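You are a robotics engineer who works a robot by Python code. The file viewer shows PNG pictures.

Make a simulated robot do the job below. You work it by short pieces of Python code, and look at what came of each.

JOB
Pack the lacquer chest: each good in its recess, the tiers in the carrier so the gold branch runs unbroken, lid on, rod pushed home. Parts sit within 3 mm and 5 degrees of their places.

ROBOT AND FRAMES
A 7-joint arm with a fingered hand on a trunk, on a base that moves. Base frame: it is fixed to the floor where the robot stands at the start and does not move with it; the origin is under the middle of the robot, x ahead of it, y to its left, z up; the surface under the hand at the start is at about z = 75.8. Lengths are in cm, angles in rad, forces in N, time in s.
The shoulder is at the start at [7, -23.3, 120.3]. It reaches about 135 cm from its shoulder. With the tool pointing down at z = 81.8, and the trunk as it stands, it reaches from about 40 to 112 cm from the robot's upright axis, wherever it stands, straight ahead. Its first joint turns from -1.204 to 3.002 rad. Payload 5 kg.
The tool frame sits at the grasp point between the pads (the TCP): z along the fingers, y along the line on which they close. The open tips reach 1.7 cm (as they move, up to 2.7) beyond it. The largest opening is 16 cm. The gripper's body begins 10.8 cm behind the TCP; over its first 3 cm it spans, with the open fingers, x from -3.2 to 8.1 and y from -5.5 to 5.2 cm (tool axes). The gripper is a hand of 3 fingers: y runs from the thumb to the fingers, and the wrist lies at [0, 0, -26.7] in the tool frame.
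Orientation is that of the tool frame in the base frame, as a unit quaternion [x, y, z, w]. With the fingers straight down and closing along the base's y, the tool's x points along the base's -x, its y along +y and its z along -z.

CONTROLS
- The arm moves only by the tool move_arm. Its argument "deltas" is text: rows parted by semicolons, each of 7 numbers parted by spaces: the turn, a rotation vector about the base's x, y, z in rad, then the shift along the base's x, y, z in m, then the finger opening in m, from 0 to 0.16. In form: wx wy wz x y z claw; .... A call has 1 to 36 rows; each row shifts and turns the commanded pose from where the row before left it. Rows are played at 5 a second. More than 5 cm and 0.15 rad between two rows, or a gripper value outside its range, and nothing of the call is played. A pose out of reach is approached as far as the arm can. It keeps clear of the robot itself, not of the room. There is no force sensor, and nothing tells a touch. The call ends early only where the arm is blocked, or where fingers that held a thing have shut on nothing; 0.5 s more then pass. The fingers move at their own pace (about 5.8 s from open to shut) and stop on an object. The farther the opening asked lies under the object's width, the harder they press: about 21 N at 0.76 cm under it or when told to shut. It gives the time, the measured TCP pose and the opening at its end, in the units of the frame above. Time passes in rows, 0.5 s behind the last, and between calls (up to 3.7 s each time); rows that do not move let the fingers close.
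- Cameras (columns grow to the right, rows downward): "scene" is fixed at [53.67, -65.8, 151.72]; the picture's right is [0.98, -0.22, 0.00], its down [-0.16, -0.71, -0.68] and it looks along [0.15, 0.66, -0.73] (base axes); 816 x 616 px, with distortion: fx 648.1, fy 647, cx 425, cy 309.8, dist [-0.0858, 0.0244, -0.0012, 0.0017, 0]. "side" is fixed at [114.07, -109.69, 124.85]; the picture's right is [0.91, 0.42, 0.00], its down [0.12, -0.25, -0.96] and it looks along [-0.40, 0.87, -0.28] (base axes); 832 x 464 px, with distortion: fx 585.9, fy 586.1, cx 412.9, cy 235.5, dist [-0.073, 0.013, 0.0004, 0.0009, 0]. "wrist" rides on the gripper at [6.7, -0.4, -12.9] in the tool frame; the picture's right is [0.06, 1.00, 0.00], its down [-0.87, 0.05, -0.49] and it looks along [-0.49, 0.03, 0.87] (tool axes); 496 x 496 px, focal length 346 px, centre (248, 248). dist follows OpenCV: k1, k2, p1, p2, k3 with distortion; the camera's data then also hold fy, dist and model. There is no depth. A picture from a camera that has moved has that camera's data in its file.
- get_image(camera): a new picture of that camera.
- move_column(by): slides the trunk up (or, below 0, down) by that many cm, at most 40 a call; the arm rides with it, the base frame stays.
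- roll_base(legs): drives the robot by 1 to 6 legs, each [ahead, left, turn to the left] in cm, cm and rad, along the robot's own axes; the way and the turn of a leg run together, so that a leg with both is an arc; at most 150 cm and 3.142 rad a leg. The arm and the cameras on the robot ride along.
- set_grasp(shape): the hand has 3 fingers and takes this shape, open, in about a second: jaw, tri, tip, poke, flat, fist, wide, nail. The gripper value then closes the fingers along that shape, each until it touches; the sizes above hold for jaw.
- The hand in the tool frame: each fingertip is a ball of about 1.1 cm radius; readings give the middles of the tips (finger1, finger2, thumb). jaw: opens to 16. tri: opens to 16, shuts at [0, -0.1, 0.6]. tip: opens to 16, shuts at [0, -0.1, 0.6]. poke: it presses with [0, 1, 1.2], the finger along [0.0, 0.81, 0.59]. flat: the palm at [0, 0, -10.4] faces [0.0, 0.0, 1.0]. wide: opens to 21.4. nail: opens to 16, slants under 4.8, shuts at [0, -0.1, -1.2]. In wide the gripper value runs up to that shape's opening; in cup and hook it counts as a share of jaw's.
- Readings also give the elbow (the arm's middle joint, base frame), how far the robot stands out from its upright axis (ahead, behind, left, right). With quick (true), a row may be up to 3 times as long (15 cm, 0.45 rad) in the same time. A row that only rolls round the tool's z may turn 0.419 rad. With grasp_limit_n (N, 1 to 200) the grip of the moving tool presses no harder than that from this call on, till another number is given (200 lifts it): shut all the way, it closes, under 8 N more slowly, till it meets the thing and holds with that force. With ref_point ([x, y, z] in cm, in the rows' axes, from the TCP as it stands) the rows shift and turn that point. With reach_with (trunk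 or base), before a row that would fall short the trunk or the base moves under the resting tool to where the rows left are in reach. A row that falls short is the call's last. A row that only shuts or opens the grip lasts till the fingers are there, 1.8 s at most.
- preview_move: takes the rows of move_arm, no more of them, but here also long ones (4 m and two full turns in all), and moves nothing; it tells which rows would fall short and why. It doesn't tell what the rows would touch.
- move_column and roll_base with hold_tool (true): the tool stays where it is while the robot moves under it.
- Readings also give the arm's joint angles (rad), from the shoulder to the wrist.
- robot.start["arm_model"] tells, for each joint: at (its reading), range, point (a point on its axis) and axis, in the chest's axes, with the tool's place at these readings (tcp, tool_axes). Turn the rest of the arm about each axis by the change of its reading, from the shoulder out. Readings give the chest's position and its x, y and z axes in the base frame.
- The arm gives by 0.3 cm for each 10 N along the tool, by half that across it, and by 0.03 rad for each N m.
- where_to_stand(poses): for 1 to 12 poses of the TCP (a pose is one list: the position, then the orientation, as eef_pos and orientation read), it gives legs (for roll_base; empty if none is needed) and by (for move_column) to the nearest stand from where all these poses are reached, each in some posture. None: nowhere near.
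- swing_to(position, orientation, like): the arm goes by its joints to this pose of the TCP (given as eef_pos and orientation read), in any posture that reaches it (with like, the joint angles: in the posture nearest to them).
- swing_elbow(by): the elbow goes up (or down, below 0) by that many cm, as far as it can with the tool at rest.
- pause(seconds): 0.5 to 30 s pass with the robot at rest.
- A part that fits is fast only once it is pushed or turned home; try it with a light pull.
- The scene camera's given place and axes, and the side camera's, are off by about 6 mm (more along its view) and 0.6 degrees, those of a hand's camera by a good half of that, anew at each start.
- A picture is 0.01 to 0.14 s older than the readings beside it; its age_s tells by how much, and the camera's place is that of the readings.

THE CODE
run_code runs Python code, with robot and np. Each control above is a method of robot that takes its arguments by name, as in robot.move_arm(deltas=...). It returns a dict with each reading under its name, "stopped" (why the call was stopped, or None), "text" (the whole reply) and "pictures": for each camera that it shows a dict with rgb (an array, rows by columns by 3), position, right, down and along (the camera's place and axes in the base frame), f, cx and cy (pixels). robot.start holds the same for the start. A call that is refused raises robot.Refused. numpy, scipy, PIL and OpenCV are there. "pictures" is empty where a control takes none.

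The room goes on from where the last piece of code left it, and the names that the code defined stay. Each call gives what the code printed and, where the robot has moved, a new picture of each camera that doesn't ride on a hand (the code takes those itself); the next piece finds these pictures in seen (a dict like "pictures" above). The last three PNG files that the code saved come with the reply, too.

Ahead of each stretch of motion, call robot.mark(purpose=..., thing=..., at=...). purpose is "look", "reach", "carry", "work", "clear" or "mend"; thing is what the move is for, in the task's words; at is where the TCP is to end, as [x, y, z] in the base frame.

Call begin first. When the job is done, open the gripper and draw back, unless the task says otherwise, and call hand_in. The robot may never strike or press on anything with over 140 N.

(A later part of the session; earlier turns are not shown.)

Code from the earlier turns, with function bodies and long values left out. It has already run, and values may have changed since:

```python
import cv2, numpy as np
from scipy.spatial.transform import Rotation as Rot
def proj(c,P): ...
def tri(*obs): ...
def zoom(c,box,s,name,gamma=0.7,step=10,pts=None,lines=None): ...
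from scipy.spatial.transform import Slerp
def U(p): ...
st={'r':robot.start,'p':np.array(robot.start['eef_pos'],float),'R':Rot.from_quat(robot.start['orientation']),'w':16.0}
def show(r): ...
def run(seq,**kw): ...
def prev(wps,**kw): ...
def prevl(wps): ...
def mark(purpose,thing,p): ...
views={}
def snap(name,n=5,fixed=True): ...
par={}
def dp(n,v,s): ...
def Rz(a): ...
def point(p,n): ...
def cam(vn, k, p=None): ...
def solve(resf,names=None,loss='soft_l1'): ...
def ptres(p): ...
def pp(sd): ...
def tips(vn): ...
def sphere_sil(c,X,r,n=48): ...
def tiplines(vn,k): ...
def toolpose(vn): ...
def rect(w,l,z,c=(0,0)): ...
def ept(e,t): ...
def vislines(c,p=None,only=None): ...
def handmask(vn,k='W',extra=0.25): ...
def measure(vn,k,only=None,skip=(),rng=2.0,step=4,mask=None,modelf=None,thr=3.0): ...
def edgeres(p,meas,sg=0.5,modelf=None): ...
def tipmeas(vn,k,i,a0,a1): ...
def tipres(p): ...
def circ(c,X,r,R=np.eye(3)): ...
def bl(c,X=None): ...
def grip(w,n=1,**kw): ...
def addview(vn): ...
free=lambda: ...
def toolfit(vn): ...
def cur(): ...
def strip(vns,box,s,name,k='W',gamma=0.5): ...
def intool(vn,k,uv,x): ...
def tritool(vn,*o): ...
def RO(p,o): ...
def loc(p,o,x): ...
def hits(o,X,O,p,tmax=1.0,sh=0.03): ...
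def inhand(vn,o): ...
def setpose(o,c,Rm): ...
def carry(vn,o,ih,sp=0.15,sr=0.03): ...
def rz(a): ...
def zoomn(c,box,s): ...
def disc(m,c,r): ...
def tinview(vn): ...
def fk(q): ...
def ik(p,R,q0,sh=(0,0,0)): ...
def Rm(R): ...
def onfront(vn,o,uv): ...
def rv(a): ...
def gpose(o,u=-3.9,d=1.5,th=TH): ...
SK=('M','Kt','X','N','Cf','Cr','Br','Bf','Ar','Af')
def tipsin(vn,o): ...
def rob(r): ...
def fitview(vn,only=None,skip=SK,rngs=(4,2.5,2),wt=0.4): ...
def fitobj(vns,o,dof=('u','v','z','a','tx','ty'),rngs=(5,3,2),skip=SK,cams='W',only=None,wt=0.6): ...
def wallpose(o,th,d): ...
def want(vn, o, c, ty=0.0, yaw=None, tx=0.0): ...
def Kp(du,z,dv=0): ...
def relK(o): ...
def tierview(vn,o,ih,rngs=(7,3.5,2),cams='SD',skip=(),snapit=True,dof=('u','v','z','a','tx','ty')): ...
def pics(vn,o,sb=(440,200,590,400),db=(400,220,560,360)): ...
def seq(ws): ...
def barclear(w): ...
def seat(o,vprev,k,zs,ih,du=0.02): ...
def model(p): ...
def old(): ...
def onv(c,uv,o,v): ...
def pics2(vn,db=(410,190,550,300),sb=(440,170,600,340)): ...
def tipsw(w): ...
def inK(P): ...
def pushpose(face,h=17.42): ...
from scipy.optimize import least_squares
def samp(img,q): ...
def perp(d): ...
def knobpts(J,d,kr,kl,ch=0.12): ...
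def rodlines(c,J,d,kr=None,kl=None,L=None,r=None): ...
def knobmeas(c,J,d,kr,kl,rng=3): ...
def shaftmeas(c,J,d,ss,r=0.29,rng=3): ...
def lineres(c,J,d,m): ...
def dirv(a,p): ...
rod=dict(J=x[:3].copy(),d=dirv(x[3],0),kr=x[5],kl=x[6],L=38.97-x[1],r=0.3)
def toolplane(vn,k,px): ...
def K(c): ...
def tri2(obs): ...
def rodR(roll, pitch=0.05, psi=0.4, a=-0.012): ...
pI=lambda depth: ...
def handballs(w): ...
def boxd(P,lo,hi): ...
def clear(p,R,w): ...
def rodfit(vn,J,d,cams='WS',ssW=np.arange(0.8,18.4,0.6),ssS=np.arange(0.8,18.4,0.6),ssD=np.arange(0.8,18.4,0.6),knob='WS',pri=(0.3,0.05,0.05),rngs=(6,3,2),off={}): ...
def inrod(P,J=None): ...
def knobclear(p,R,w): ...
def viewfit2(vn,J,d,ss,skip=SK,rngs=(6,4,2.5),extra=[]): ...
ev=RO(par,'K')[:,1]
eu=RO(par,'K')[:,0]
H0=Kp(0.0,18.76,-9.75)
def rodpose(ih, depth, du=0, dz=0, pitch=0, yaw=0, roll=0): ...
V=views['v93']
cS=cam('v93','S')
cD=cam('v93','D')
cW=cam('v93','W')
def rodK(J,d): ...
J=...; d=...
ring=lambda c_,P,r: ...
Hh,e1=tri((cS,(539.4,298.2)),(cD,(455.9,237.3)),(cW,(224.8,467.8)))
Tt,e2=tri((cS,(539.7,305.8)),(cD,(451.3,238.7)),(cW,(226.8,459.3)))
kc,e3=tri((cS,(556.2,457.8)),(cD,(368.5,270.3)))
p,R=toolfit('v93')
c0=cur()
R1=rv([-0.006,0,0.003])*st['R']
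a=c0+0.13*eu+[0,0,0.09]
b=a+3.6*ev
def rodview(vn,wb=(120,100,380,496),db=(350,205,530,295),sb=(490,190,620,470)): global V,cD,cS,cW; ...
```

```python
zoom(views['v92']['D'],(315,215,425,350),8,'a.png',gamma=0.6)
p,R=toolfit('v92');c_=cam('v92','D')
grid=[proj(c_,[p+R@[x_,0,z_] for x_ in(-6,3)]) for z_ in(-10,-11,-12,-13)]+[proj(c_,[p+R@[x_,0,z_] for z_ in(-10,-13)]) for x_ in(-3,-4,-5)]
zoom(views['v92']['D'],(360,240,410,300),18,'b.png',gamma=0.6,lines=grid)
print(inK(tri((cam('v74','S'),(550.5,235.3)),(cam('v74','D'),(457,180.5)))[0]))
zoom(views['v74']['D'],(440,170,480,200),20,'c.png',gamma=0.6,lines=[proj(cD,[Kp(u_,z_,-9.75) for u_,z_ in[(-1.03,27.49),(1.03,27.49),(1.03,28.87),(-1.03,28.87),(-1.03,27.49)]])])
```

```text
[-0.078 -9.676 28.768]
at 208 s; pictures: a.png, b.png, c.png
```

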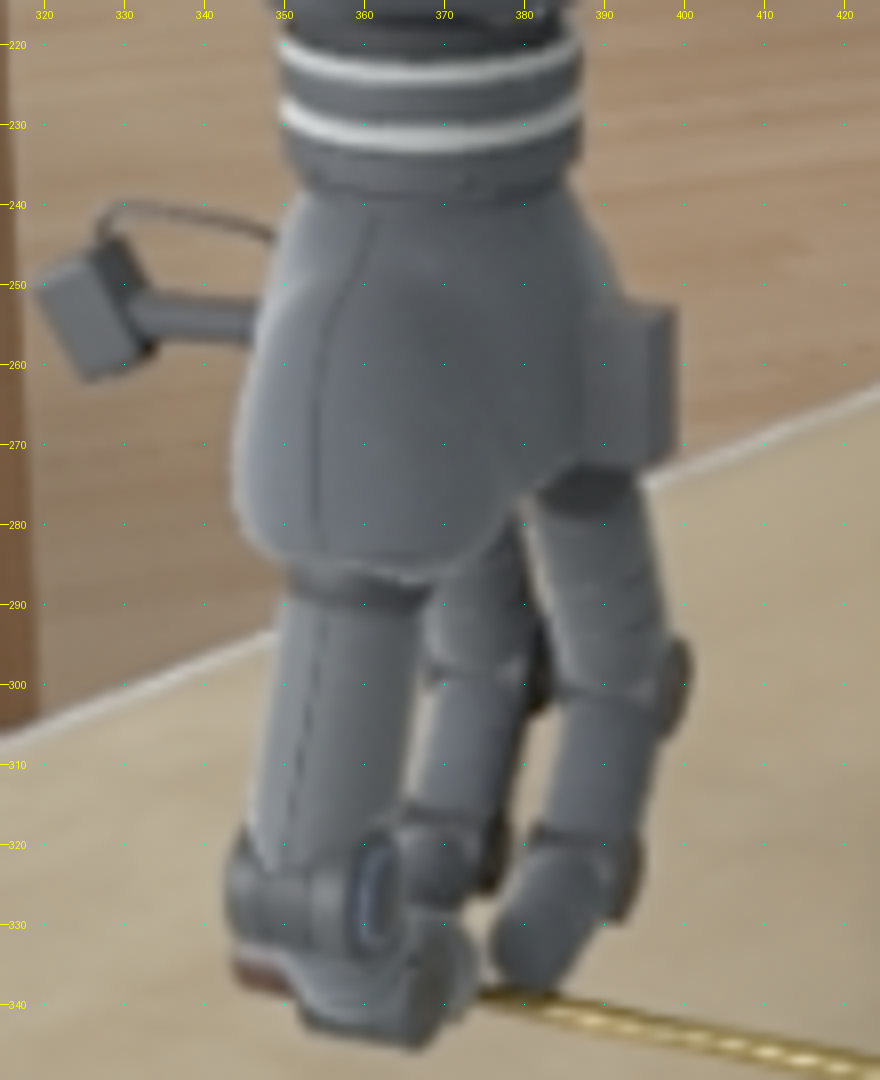

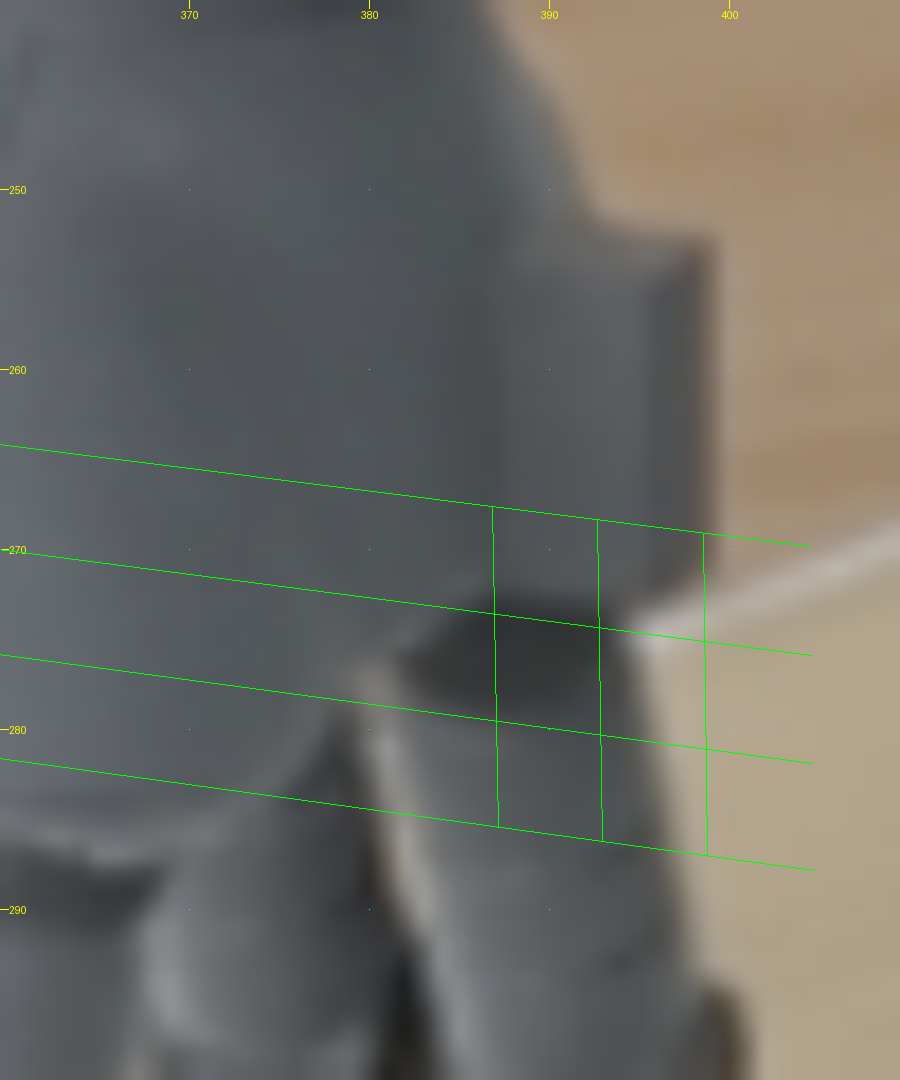

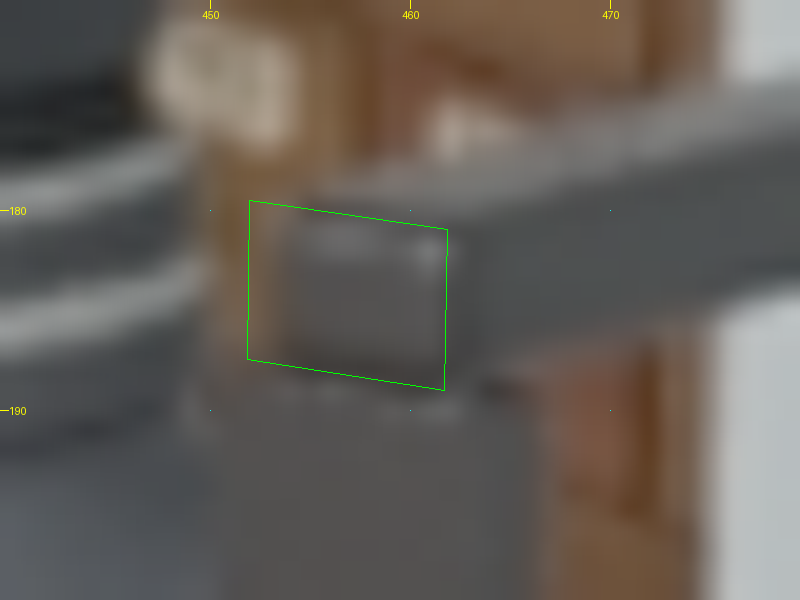

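```python
c0=cur();R1=st['R']
a=c0+0.08*eu
mark('work','rod',a+11.3*ev)
run(seq([(a+s_*ev,R1,0) for s_ in(0.35,0.8,1.3,1.9,2.8,4,5.3,6.6,7.9,9.1,10.1,10.85,11.3)]))
rodview('v95',wb=(100,100,400,496),db=(400,195,540,275),sb=(480,150,620,360))
def knobK(vn,guess,d=None,cams='WSD'):
    d=ev if d is None else d;x=np.array(guess,float);Cs={k:cam(vn,k) for k in cams}
    for rng in(5,3,2):
        Km={k:knobmeas(Cs[k],x,d,rod['kr'],rod['kl'],rng if k=='W' else max(1.5,rng/2)) for k in cams}
        def ff(x):
            kp=knobpts(x,d,rod['kr'],rod['kl']);o=[]
            for k in Km:
                q=proj(Cs[k],kp);r=np.array([np.max((q-p)@n) for p,n in Km[k]]);o+=list((r-np.median(r))*(0.4 if k=='W' else 1))
            return o
        x=least_squares(ff,x,loss='soft_l1',f_scale=0.3).x
    print(vn,'knob face',inK(x),{k:len(v) for k,v in Km.items()});return x
ihR=(np.array([2.735,-0.125,-0.2]),np.array([-1,-0.005,0.017]))
for vn in('v93','v94','v95'):
    p,R=toolfit(vn);J=knobK(vn,p+R@ihR[0]);print('  by hand',inK(p+R@ihR[0]),inK(p+R@(ihR[0]+19.5*ihR[1])))
```

```text
t 211.3 stopped None uvz [81.622 -0.51  95.72 ] cmd [81.831 -0.65  95.579] rot err [-0.001  0.001  0.   ] w 0.0 
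 tips [[1.54, 1.0, -1.2], [-1.55, 0.86, -1.13], [0.02, -1.22, -1.32]] q [1.986, 0.368, -2.264, 1.11, -1.244, 0.585, -0.614] elbow [37.26, -34.81, 139.55]
v95 n 201 med px 0.19 tool [81.578 -0.629 95.707] err [-0.252  0.021  0.128] [0.003 0.002 0.002] corr [-0.017  0.084  0.001  0.003 -0.001  0.   ]
v93 knob face [ -0.177 -30.527  18.589] {'W': 50, 'S': 47, 'D': 46}
  by hand [ -0.206 -30.553  18.637] [ -0.103 -11.051  18.847]
v94 knob face [ -0.057 -26.869  18.773] {'W': 48, 'S': 48, 'D': 46}
  by hand [ -0.058 -26.897  18.762] [-0.138 -7.395 18.792]
v95 knob face [  0.069 -15.652  18.816] {'W': 44, 'S': 13, 'D': 41}
  by hand [  0.082 -15.64   18.759] [ 0.021  3.863 18.81 ]
at 211 s; pictures: scene, side, a.png, b.png, c.png
```

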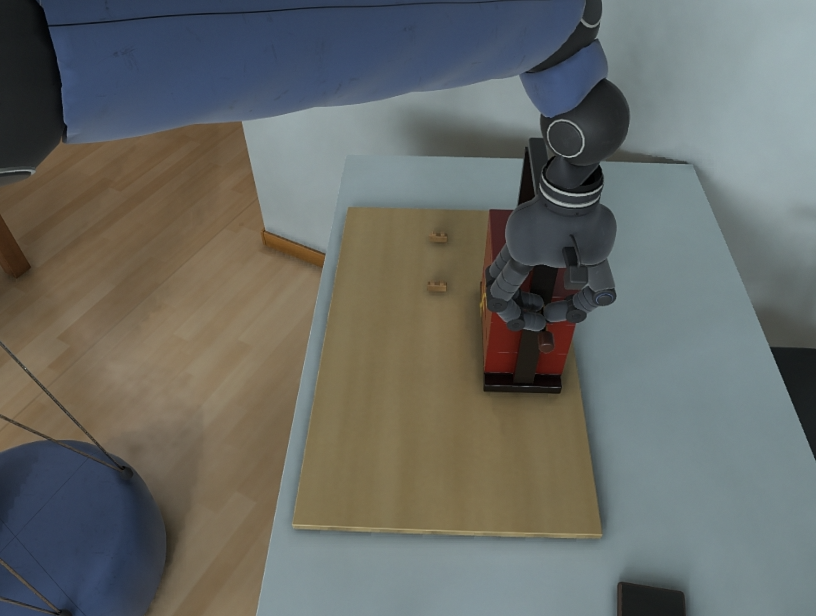

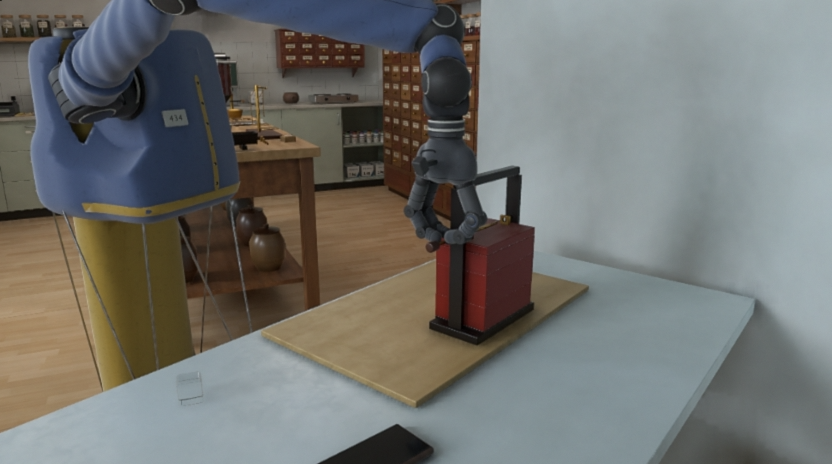

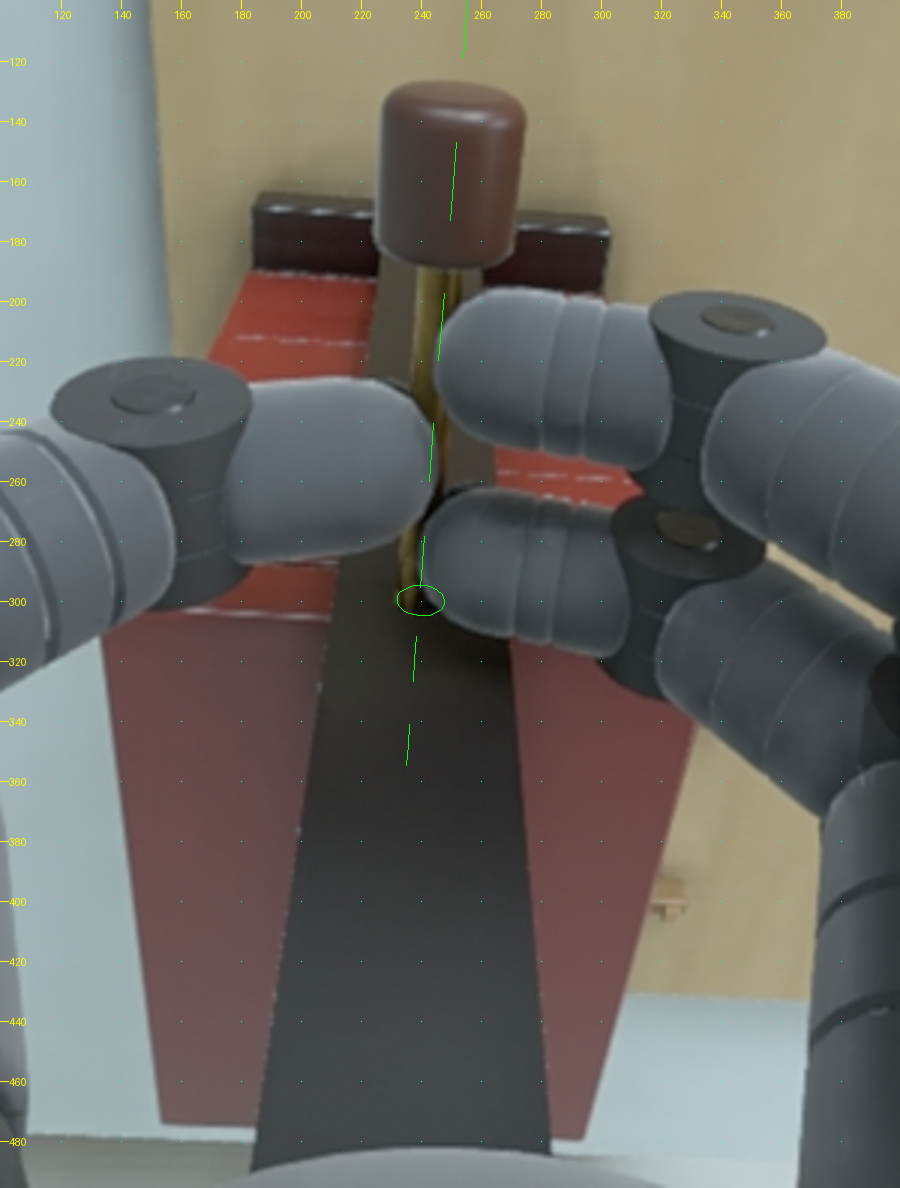

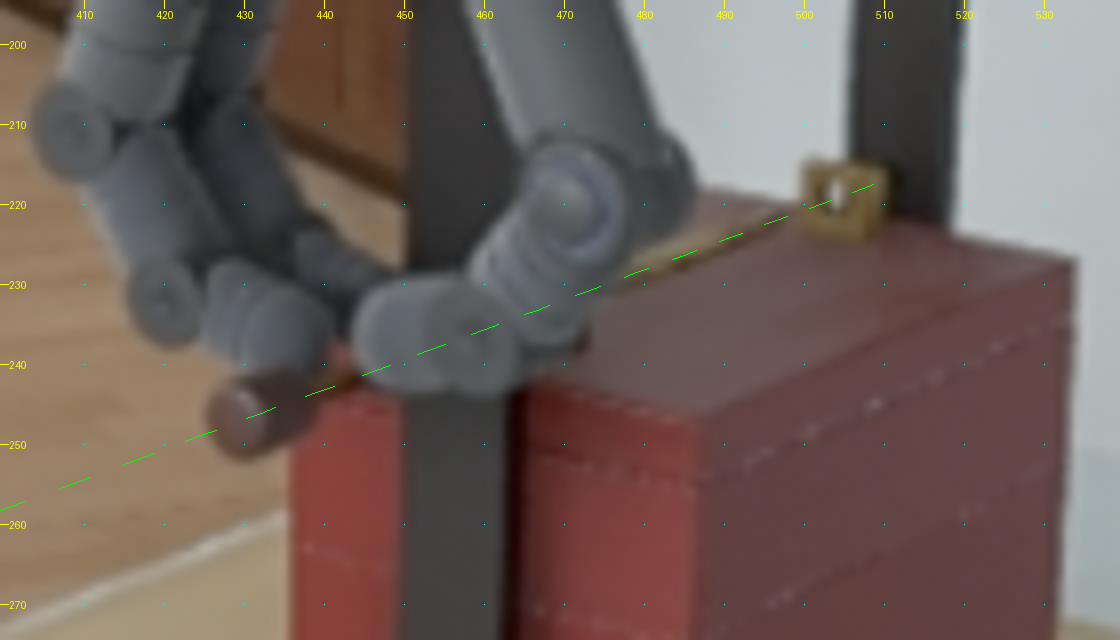

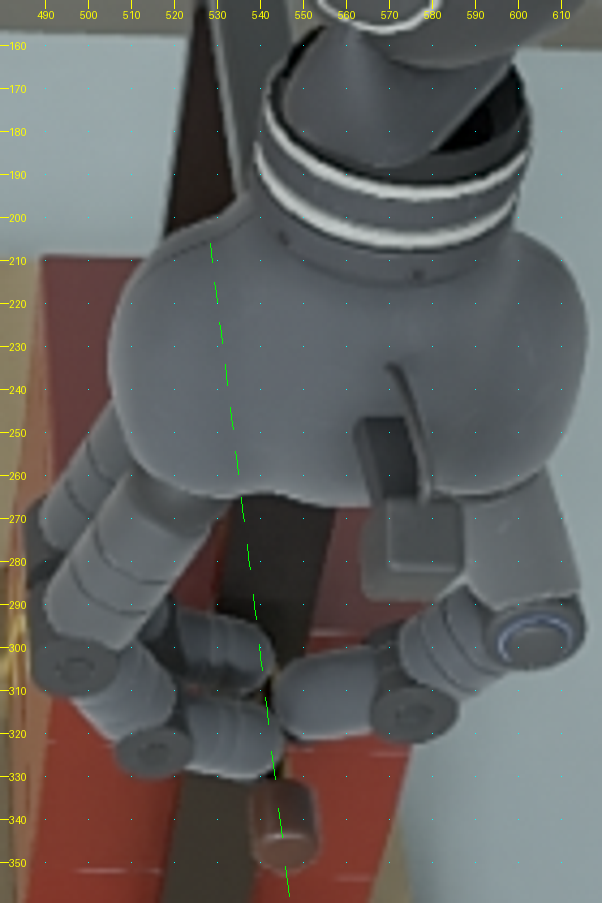

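```python
rod['J']=Kp(0.05,18.79,-15.65);rod['d']=ev;nu=eu
PINN=np.array([-0.75,0,-0.25]);RP=rodR(0,0.12,0.37,a=par['Ka'])
gP=rod['J']-1.32*ev-Rm(RP)@PINN
def ntips(w): return np.array([[1.5,w/2+1.02,-1.16],[-1.5,w/2+1.0,-1.16],[0,-w/2-1.27,-1.3]])
def nclear(p,R,w,dz=0):
    T=inrod(p+ntips(w)@Rm(R).T);n=np.hypot(T[:,0],T[:,2]-dz)
    return np.hypot(np.maximum(0,n-0.86),np.maximum(0,abs(T[:,1]+0.95)-0.95))-[1.1,1.1,1.2]
err=np.array([-0.25,0.02,0.12]);c0=cur();R1=st['R'];e=gP-err
sl=Slerp([0,1],Rot.concatenate([R1,RP]))
tr=[(c0+(e-c0)*t,sl(s),w) for t,s,w in[(0,0,0.7),(0,0,1.3),(0,0,1.9),(0.03,0,2.5),(0.15,0.03,2.9),(0.35,0.12,2.9),(0.58,0.3,2.9),(0.8,0.58,2.9),(0.94,0.85,2.7),(1,1,2.4)]]
for q,Q,w in tr: print(q,nclear(q+err,Q,w,0.25))
mark('reach','rod',gP)
run(seq(tr))
rodview('v96',wb=(60,130,400,496),db=(390,195,540,275),sb=(480,170,630,380))
J=knobK('v96',rod['J']);p,R=toolfit('v96');print(inrod(p+R@PINN,J),inrod(p+np.array(V['r']['fingertips'])@R.T,J))
```

```text
[81.831 -0.65  95.579] [0.343 3.193 1.672]
[81.831 -0.65  95.579] [0.506 3.249 1.766]
[81.831 -0.65  95.579] [0.701 3.324 1.883]
[81.84  -0.792 95.574] [0.828 3.28  1.909]
[81.88  -1.36  95.557] [0.692 2.799 1.624]
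[81.945 -2.307 95.527] [0.493 1.892 1.123]
[82.02  -3.396 95.494] [0.283 0.983 0.875]
[82.093 -4.438 95.461] [0.534 0.652 0.895]
[82.138 -5.101 95.441] [1.093 0.578 0.793]
[82.158 -5.385 95.432] [1.347 0.449 0.64 ]
t 214.8 stopped None uvz [81.872 -5.202 95.45 ] cmd [82.158 -5.385 95.432] rot err [ 0.001 -0.001 -0.002] w 2.51 
 tips [[1.5, 2.2, -1.21], [-1.55, 2.2, -1.24], [-0.04, -2.3, -1.39]] q [1.998, 0.49, -2.248, 1.176, -1.171, 0.586, -0.988] elbow [34.93, -41.22, 139.37]
v96 n 308 med px 0.42 tool [81.851 -5.283 95.543] err [-0.307  0.102  0.11 ] [-0.    -0.001 -0.002] corr [ 0.005 -0.004 -0.076 -0.    -0.    -0.   ]
v96 knob face [  0.022 -15.581  18.142] {'W': 33, 'S': 18, 'D': 46}
[-0.029 -1.307  0.638] [[-1.274 -4.292  1.243]
 [-2.371 -1.47   1.612]
 [ 2.371 -1.28   1.793]]
at 215 s; pictures: scene, side, a.png, b.png, c.png
```

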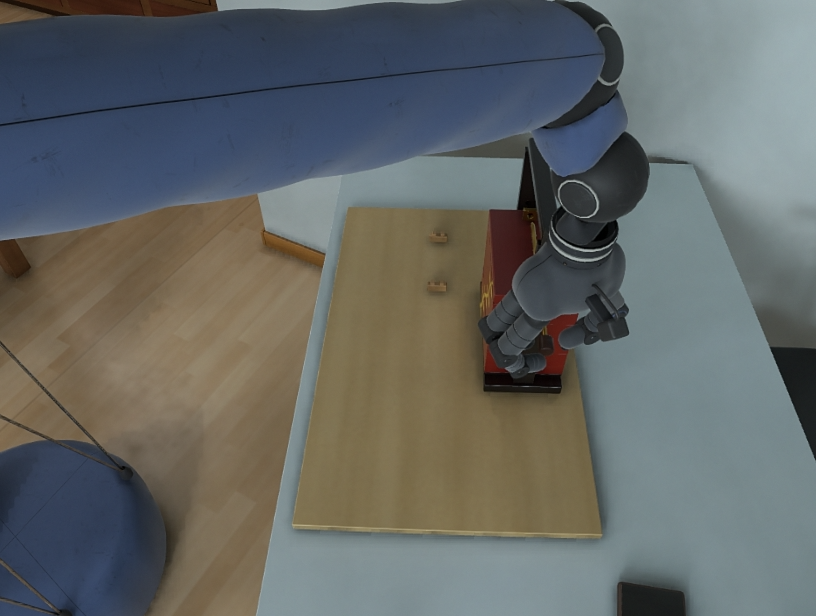

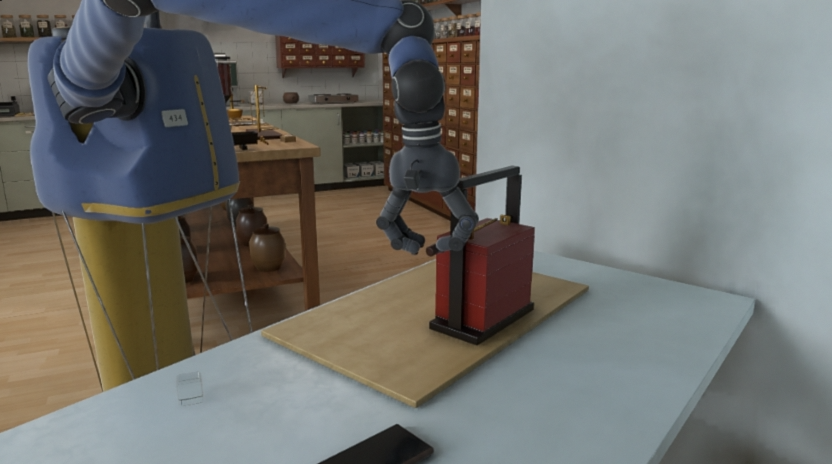

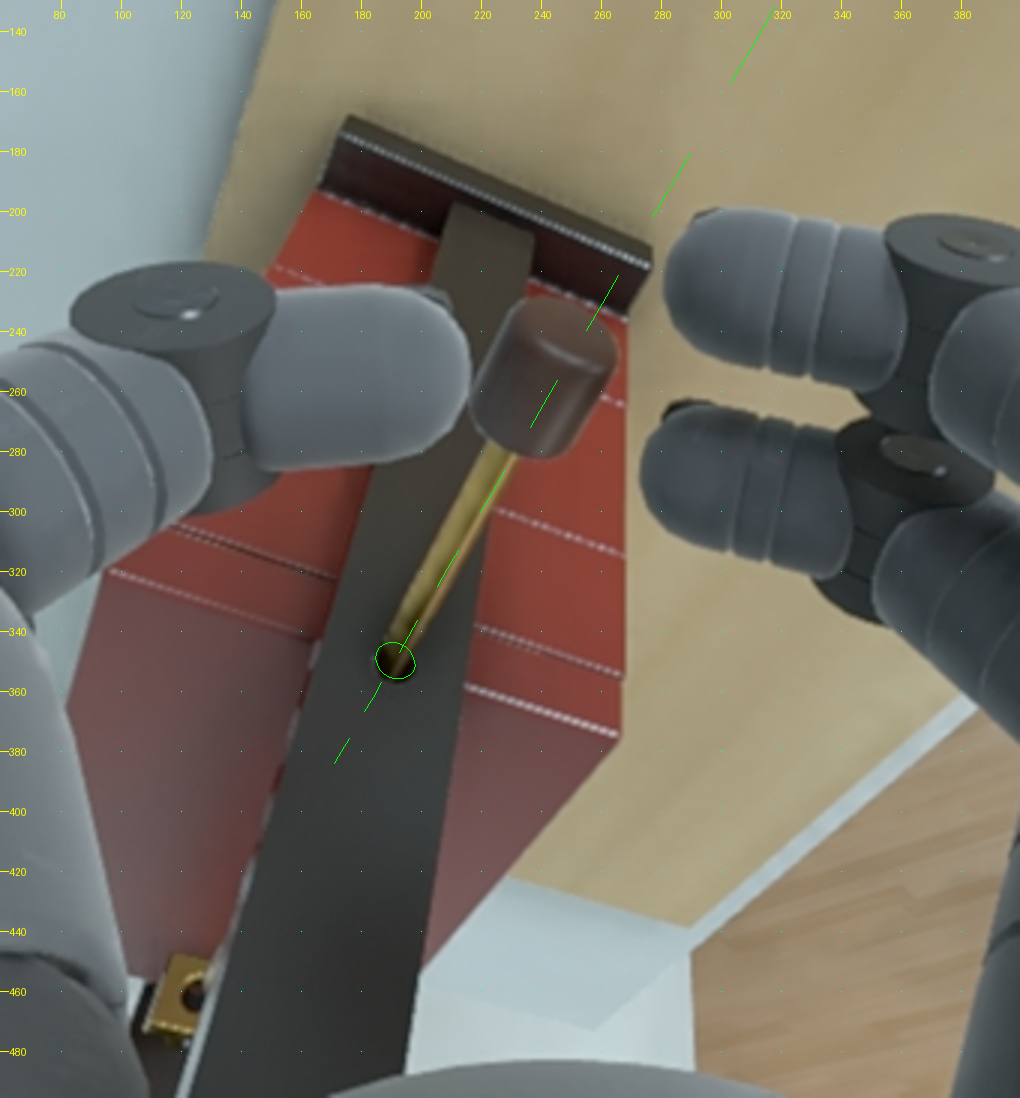

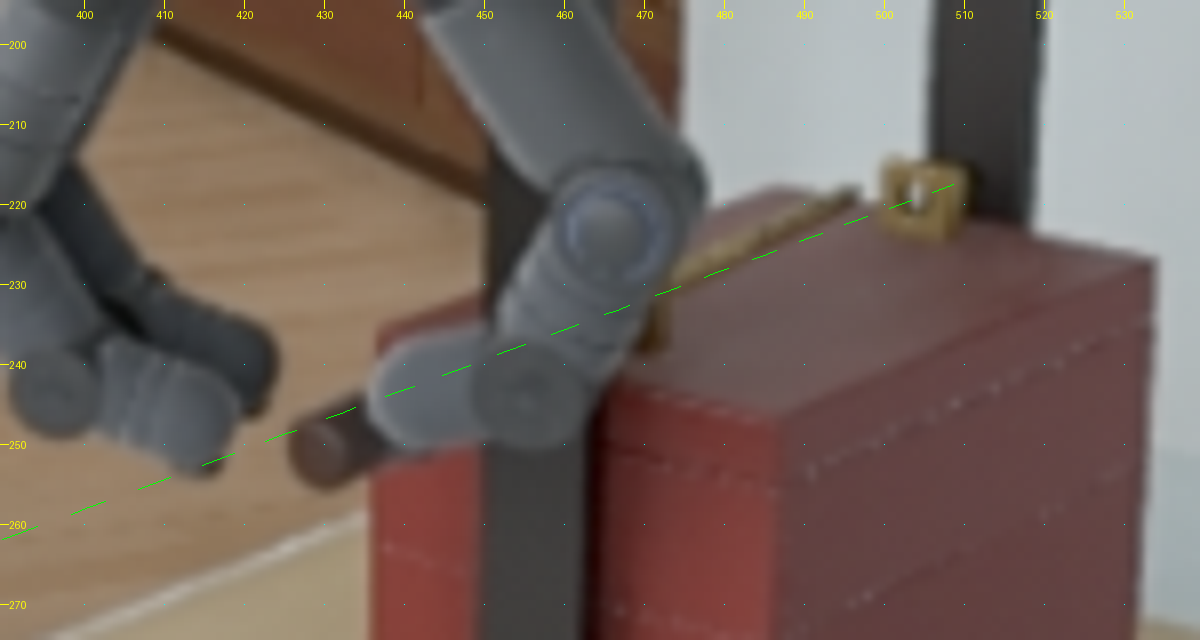

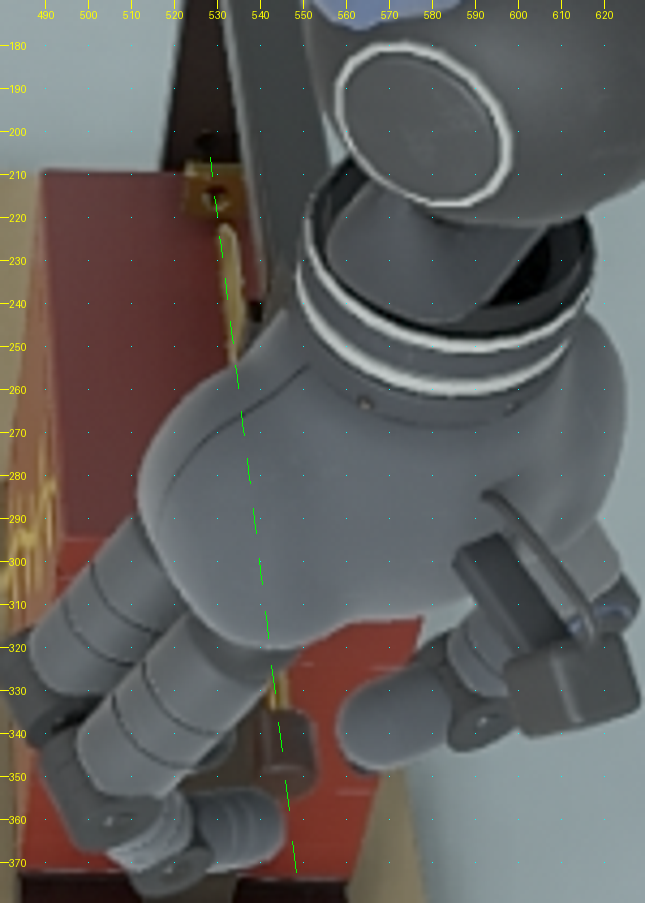

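```python
c0=cur();a=c0+[0.03,0,-0.76]
mark('reach','rod',a)
run(seq([((c0+a)/2,RP,2.4),(a,RP,2.4),(a,RP,2.0),(a,RP,1.5),(a,RP,0),(a,RP,0)]),grasp_limit_n=3)
rodview('v97',wb=(60,130,400,496),db=(390,195,540,275),sb=(480,170,630,380))
J=knobK('v97',J,d=dirv(par['Ka'],0.07));p,R=toolfit('v97');print(inrod(p+R@PINN,J),inrod(p+np.array(V['r']['fingertips'])@R.T,J))
```

```text
t 219.1 stopped None uvz [81.819 -5.36  94.66 ] cmd [82.188 -5.385 94.672] rot err [-0.001  0.    -0.004] w 0.34 
 tips [[1.53, 0.71, -1.24], [-1.52, 1.66, -1.19], [0.0, -1.63, -1.31]] q [1.988, 0.494, -2.244, 1.18, -1.164, 0.578, -0.984] elbow [34.75, -41.17, 138.9]
v97 n 245 med px 0.31 tool [81.818 -5.258 94.676] err [-0.37   0.127  0.004] [ 0.003  0.001 -0.005] corr [0.058 0.038 0.074 0.003 0.001 0.   ]
v97 knob face [ -0.107 -15.669  18.213] {'W': 17, 'S': 31, 'D': 15}
[ 0.069 -1.195 -0.297] [[ 0.22  -3.682  0.392]
 [-1.756 -1.186  0.652]
 [ 1.86  -1.444  0.741]]
at 219 s; pictures: scene, side, a.png, b.png, c.png
```

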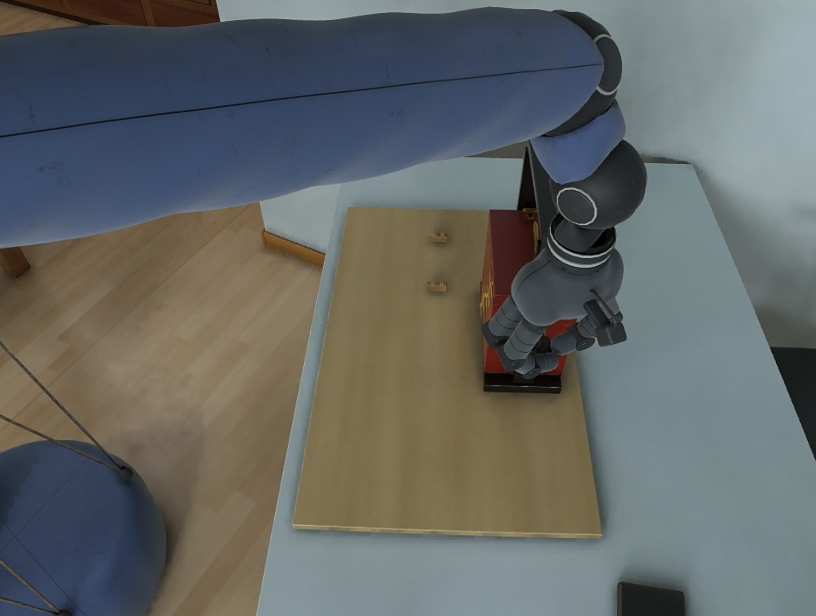

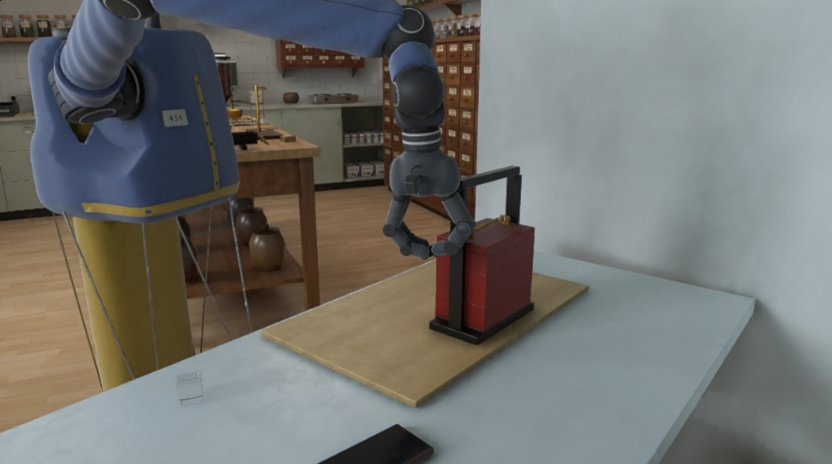

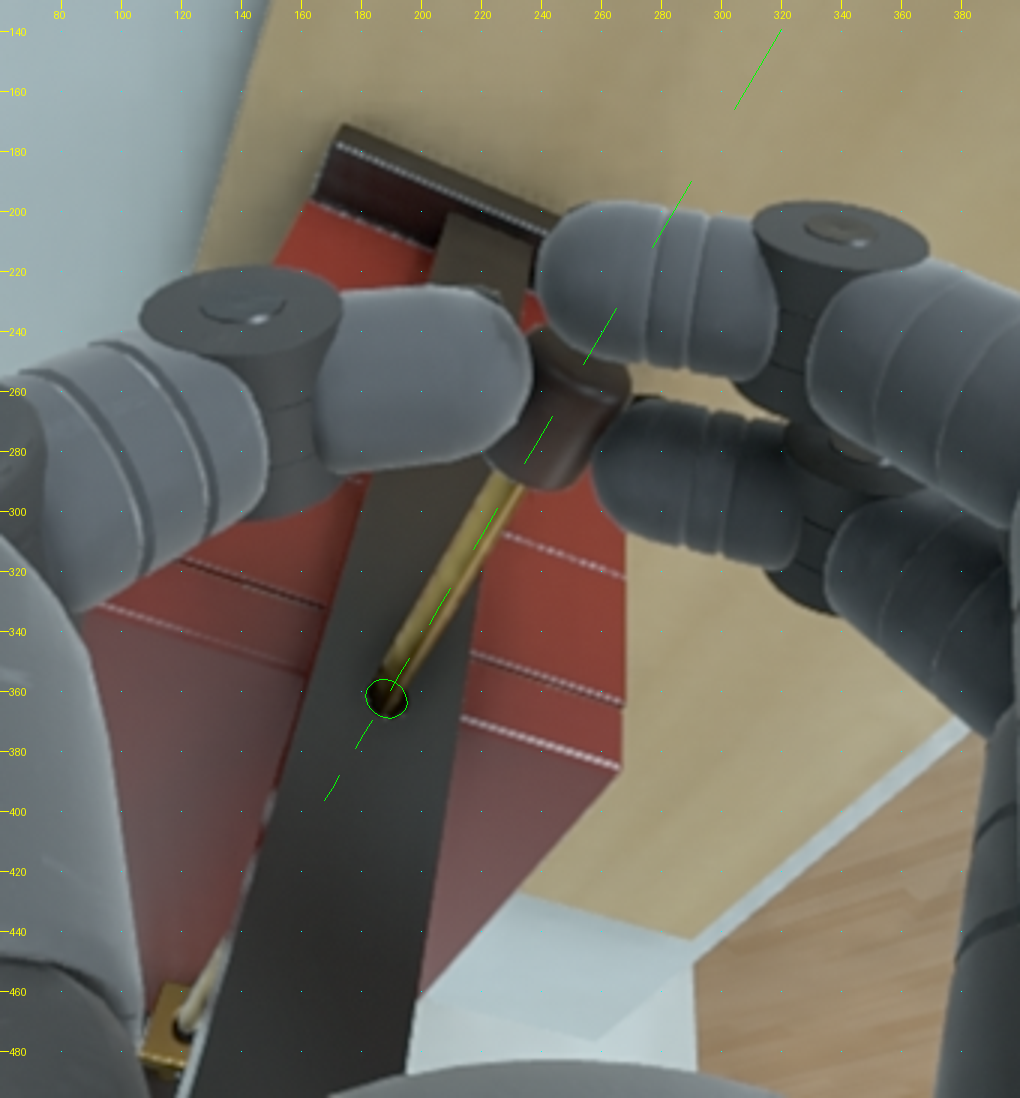

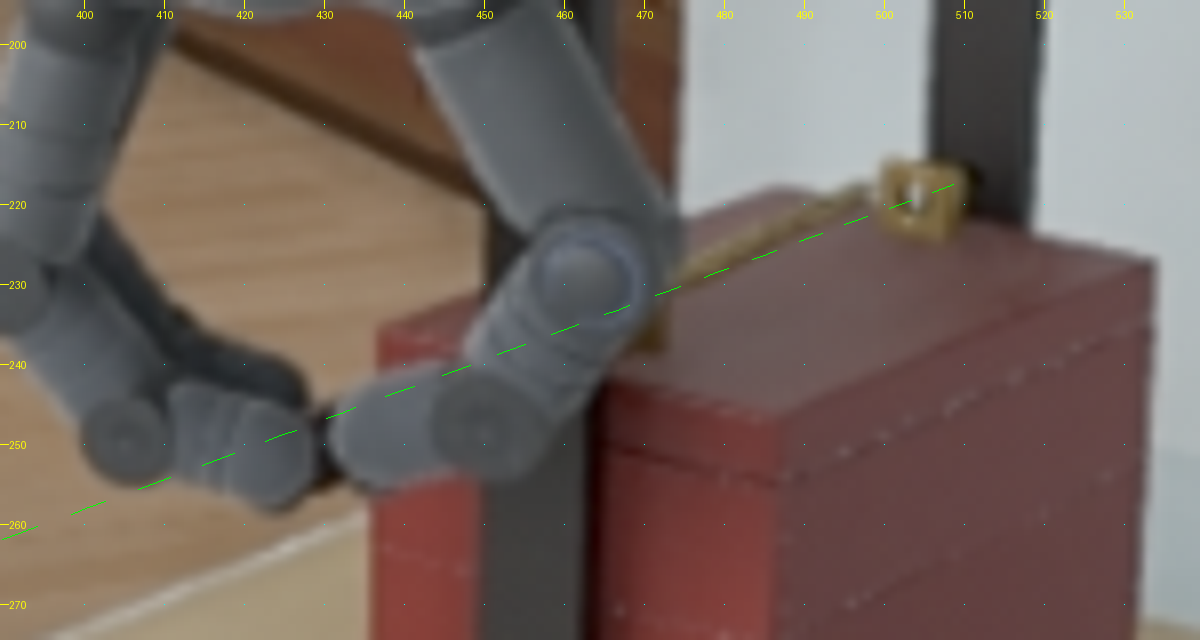

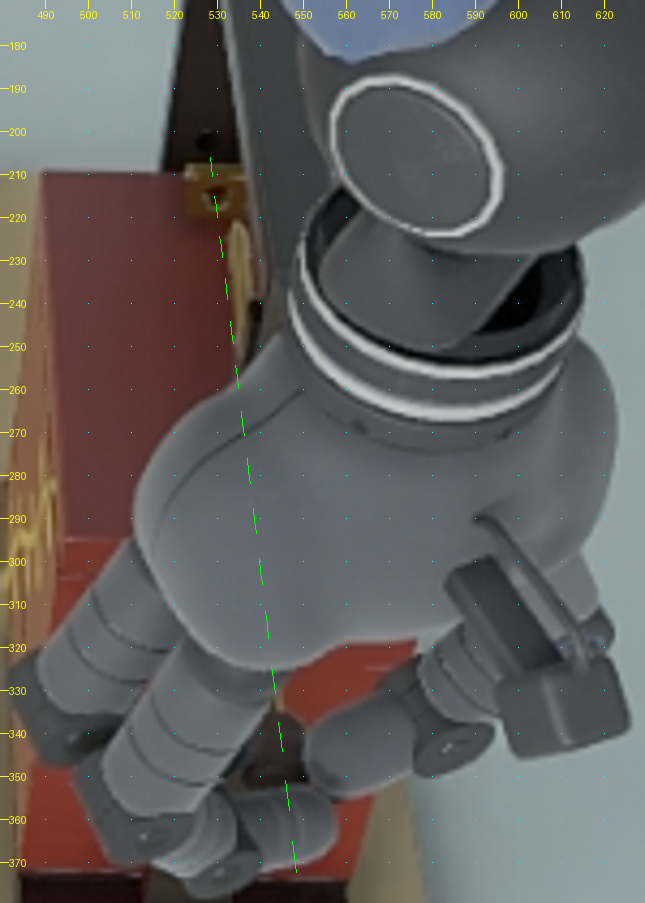

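```python
rodview('v98',wb=(60,130,400,496),db=(390,195,540,275),sb=(480,170,630,380))
print(cur(), U(np.array(st['r']['eef_pos'])))
```

```text
v98 n 243 med px 0.31 tool [81.818 -5.259 94.677] err [-0.37   0.126  0.005] [ 0.003  0.001 -0.005] corr [0.058 0.037 0.075 0.003 0.001 0.   ]
[82.188 -5.385 94.672] [81.819 -5.36  94.66 ]
at 219 s; pictures: a.png, b.png, c.png
```

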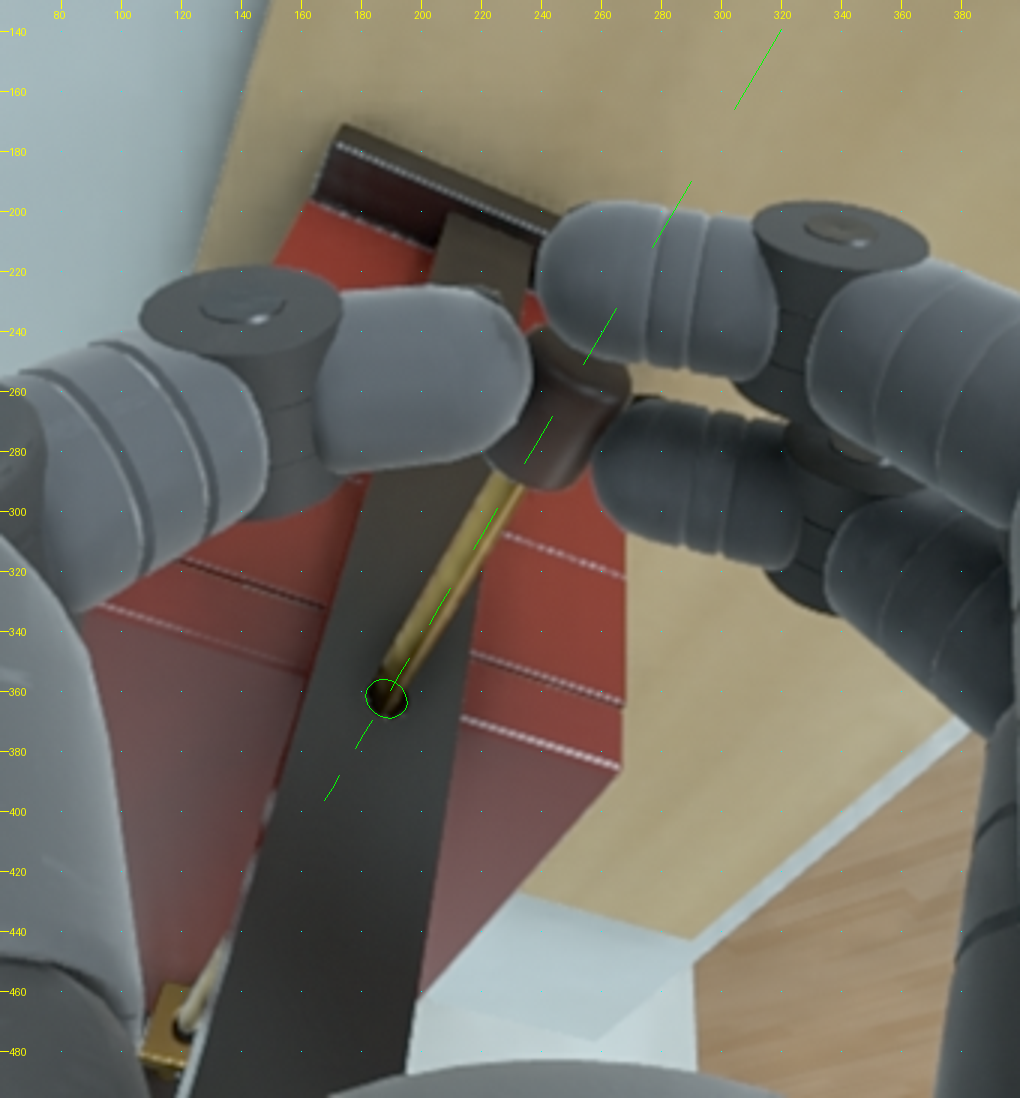

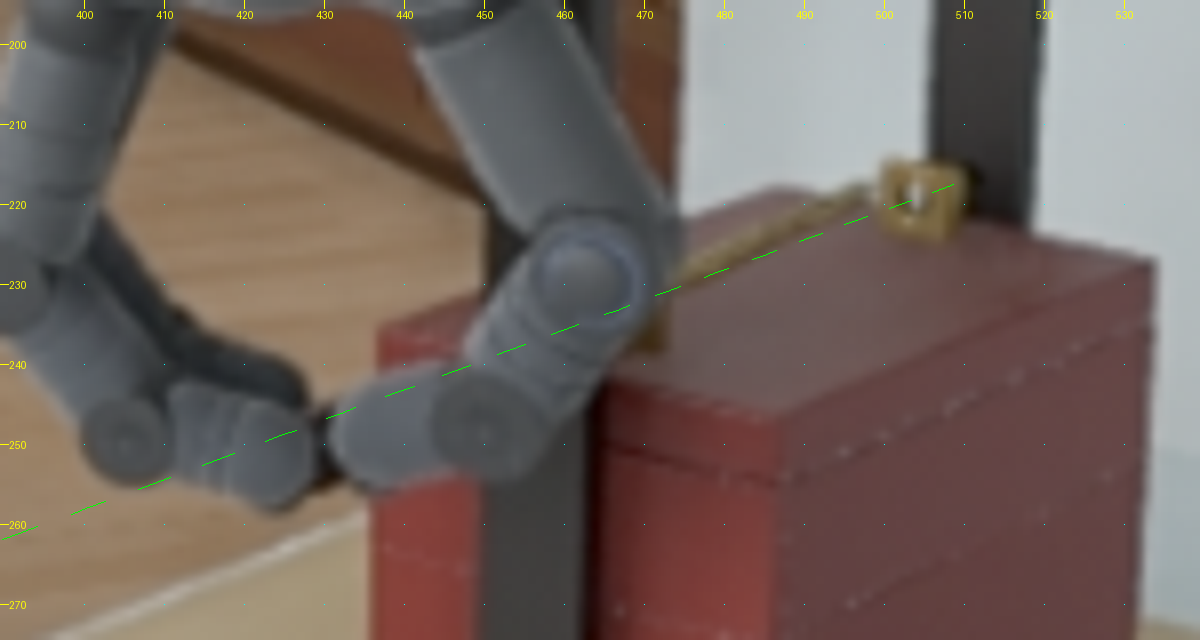

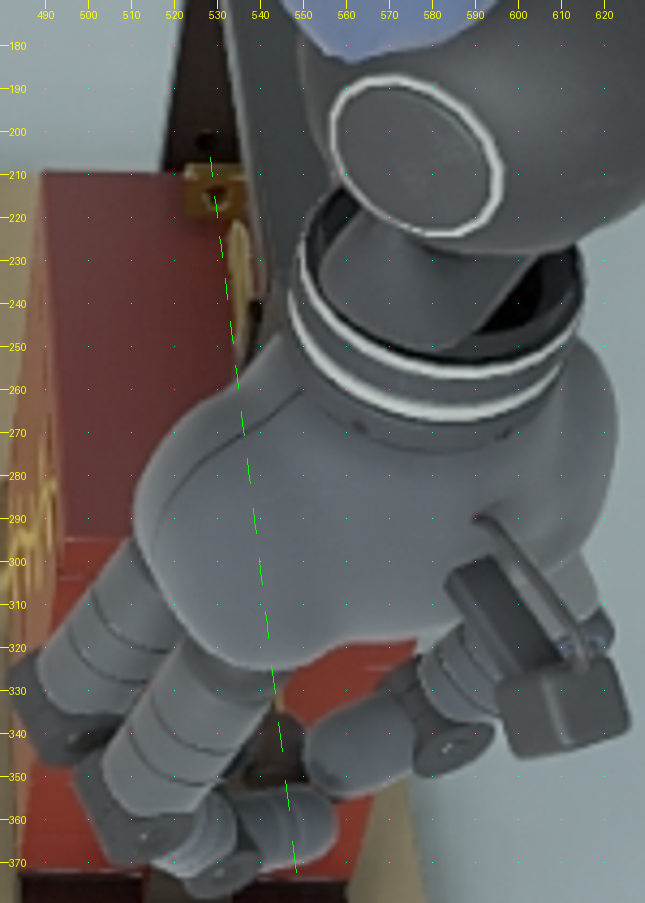

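```python
p0=cur().copy()
p1=p0+np.array([0,0,0.65])+0.15*eu+1.5*ev
mark('work','rod',p0+np.array([0,0,0.65])+0.15*eu+5.9*ev)
ws=[(p0+np.array([0,0,0.65*a])+0.15*a*eu+1.5*b*ev,RP,0) for a,b in[(0.3,0.08),(0.65,0.28),(0.9,0.56),(1,0.84),(1,1)]]
r=run(seq(ws))
rodview('v99',wb=(60,130,400,496),db=(390,195,540,275),sb=(480,170,630,380))
J=knobK('v99',Kp(0.02,18.75,-14.15))
```

```text
t 220.4 stopped None uvz [82.159 -3.974 95.42 ] cmd [82.356 -3.887 95.322] rot err [-0.002 -0.001 -0.007] w 0.36 
 tips [[1.53, 0.71, -1.24], [-1.52, 1.66, -1.19], [0.0, -1.63, -1.31]] q [1.988, 0.471, -2.241, 1.157, -1.173, 0.59, -0.983] elbow [35.07, -40.0, 139.01]
v99 n 255 med px 0.33 tool [82.065 -3.957 95.362] err [-0.291 -0.07   0.04 ] [-0.001 -0.    -0.003] corr [-0.01  -0.008 -0.065 -0.001 -0.001  0.   ]
v99 knob face [  0.102 -14.361  18.768] {'W': 19, 'S': 29, 'D': 11}
at 220 s; pictures: scene, side, a.png, b.png, c.png
```

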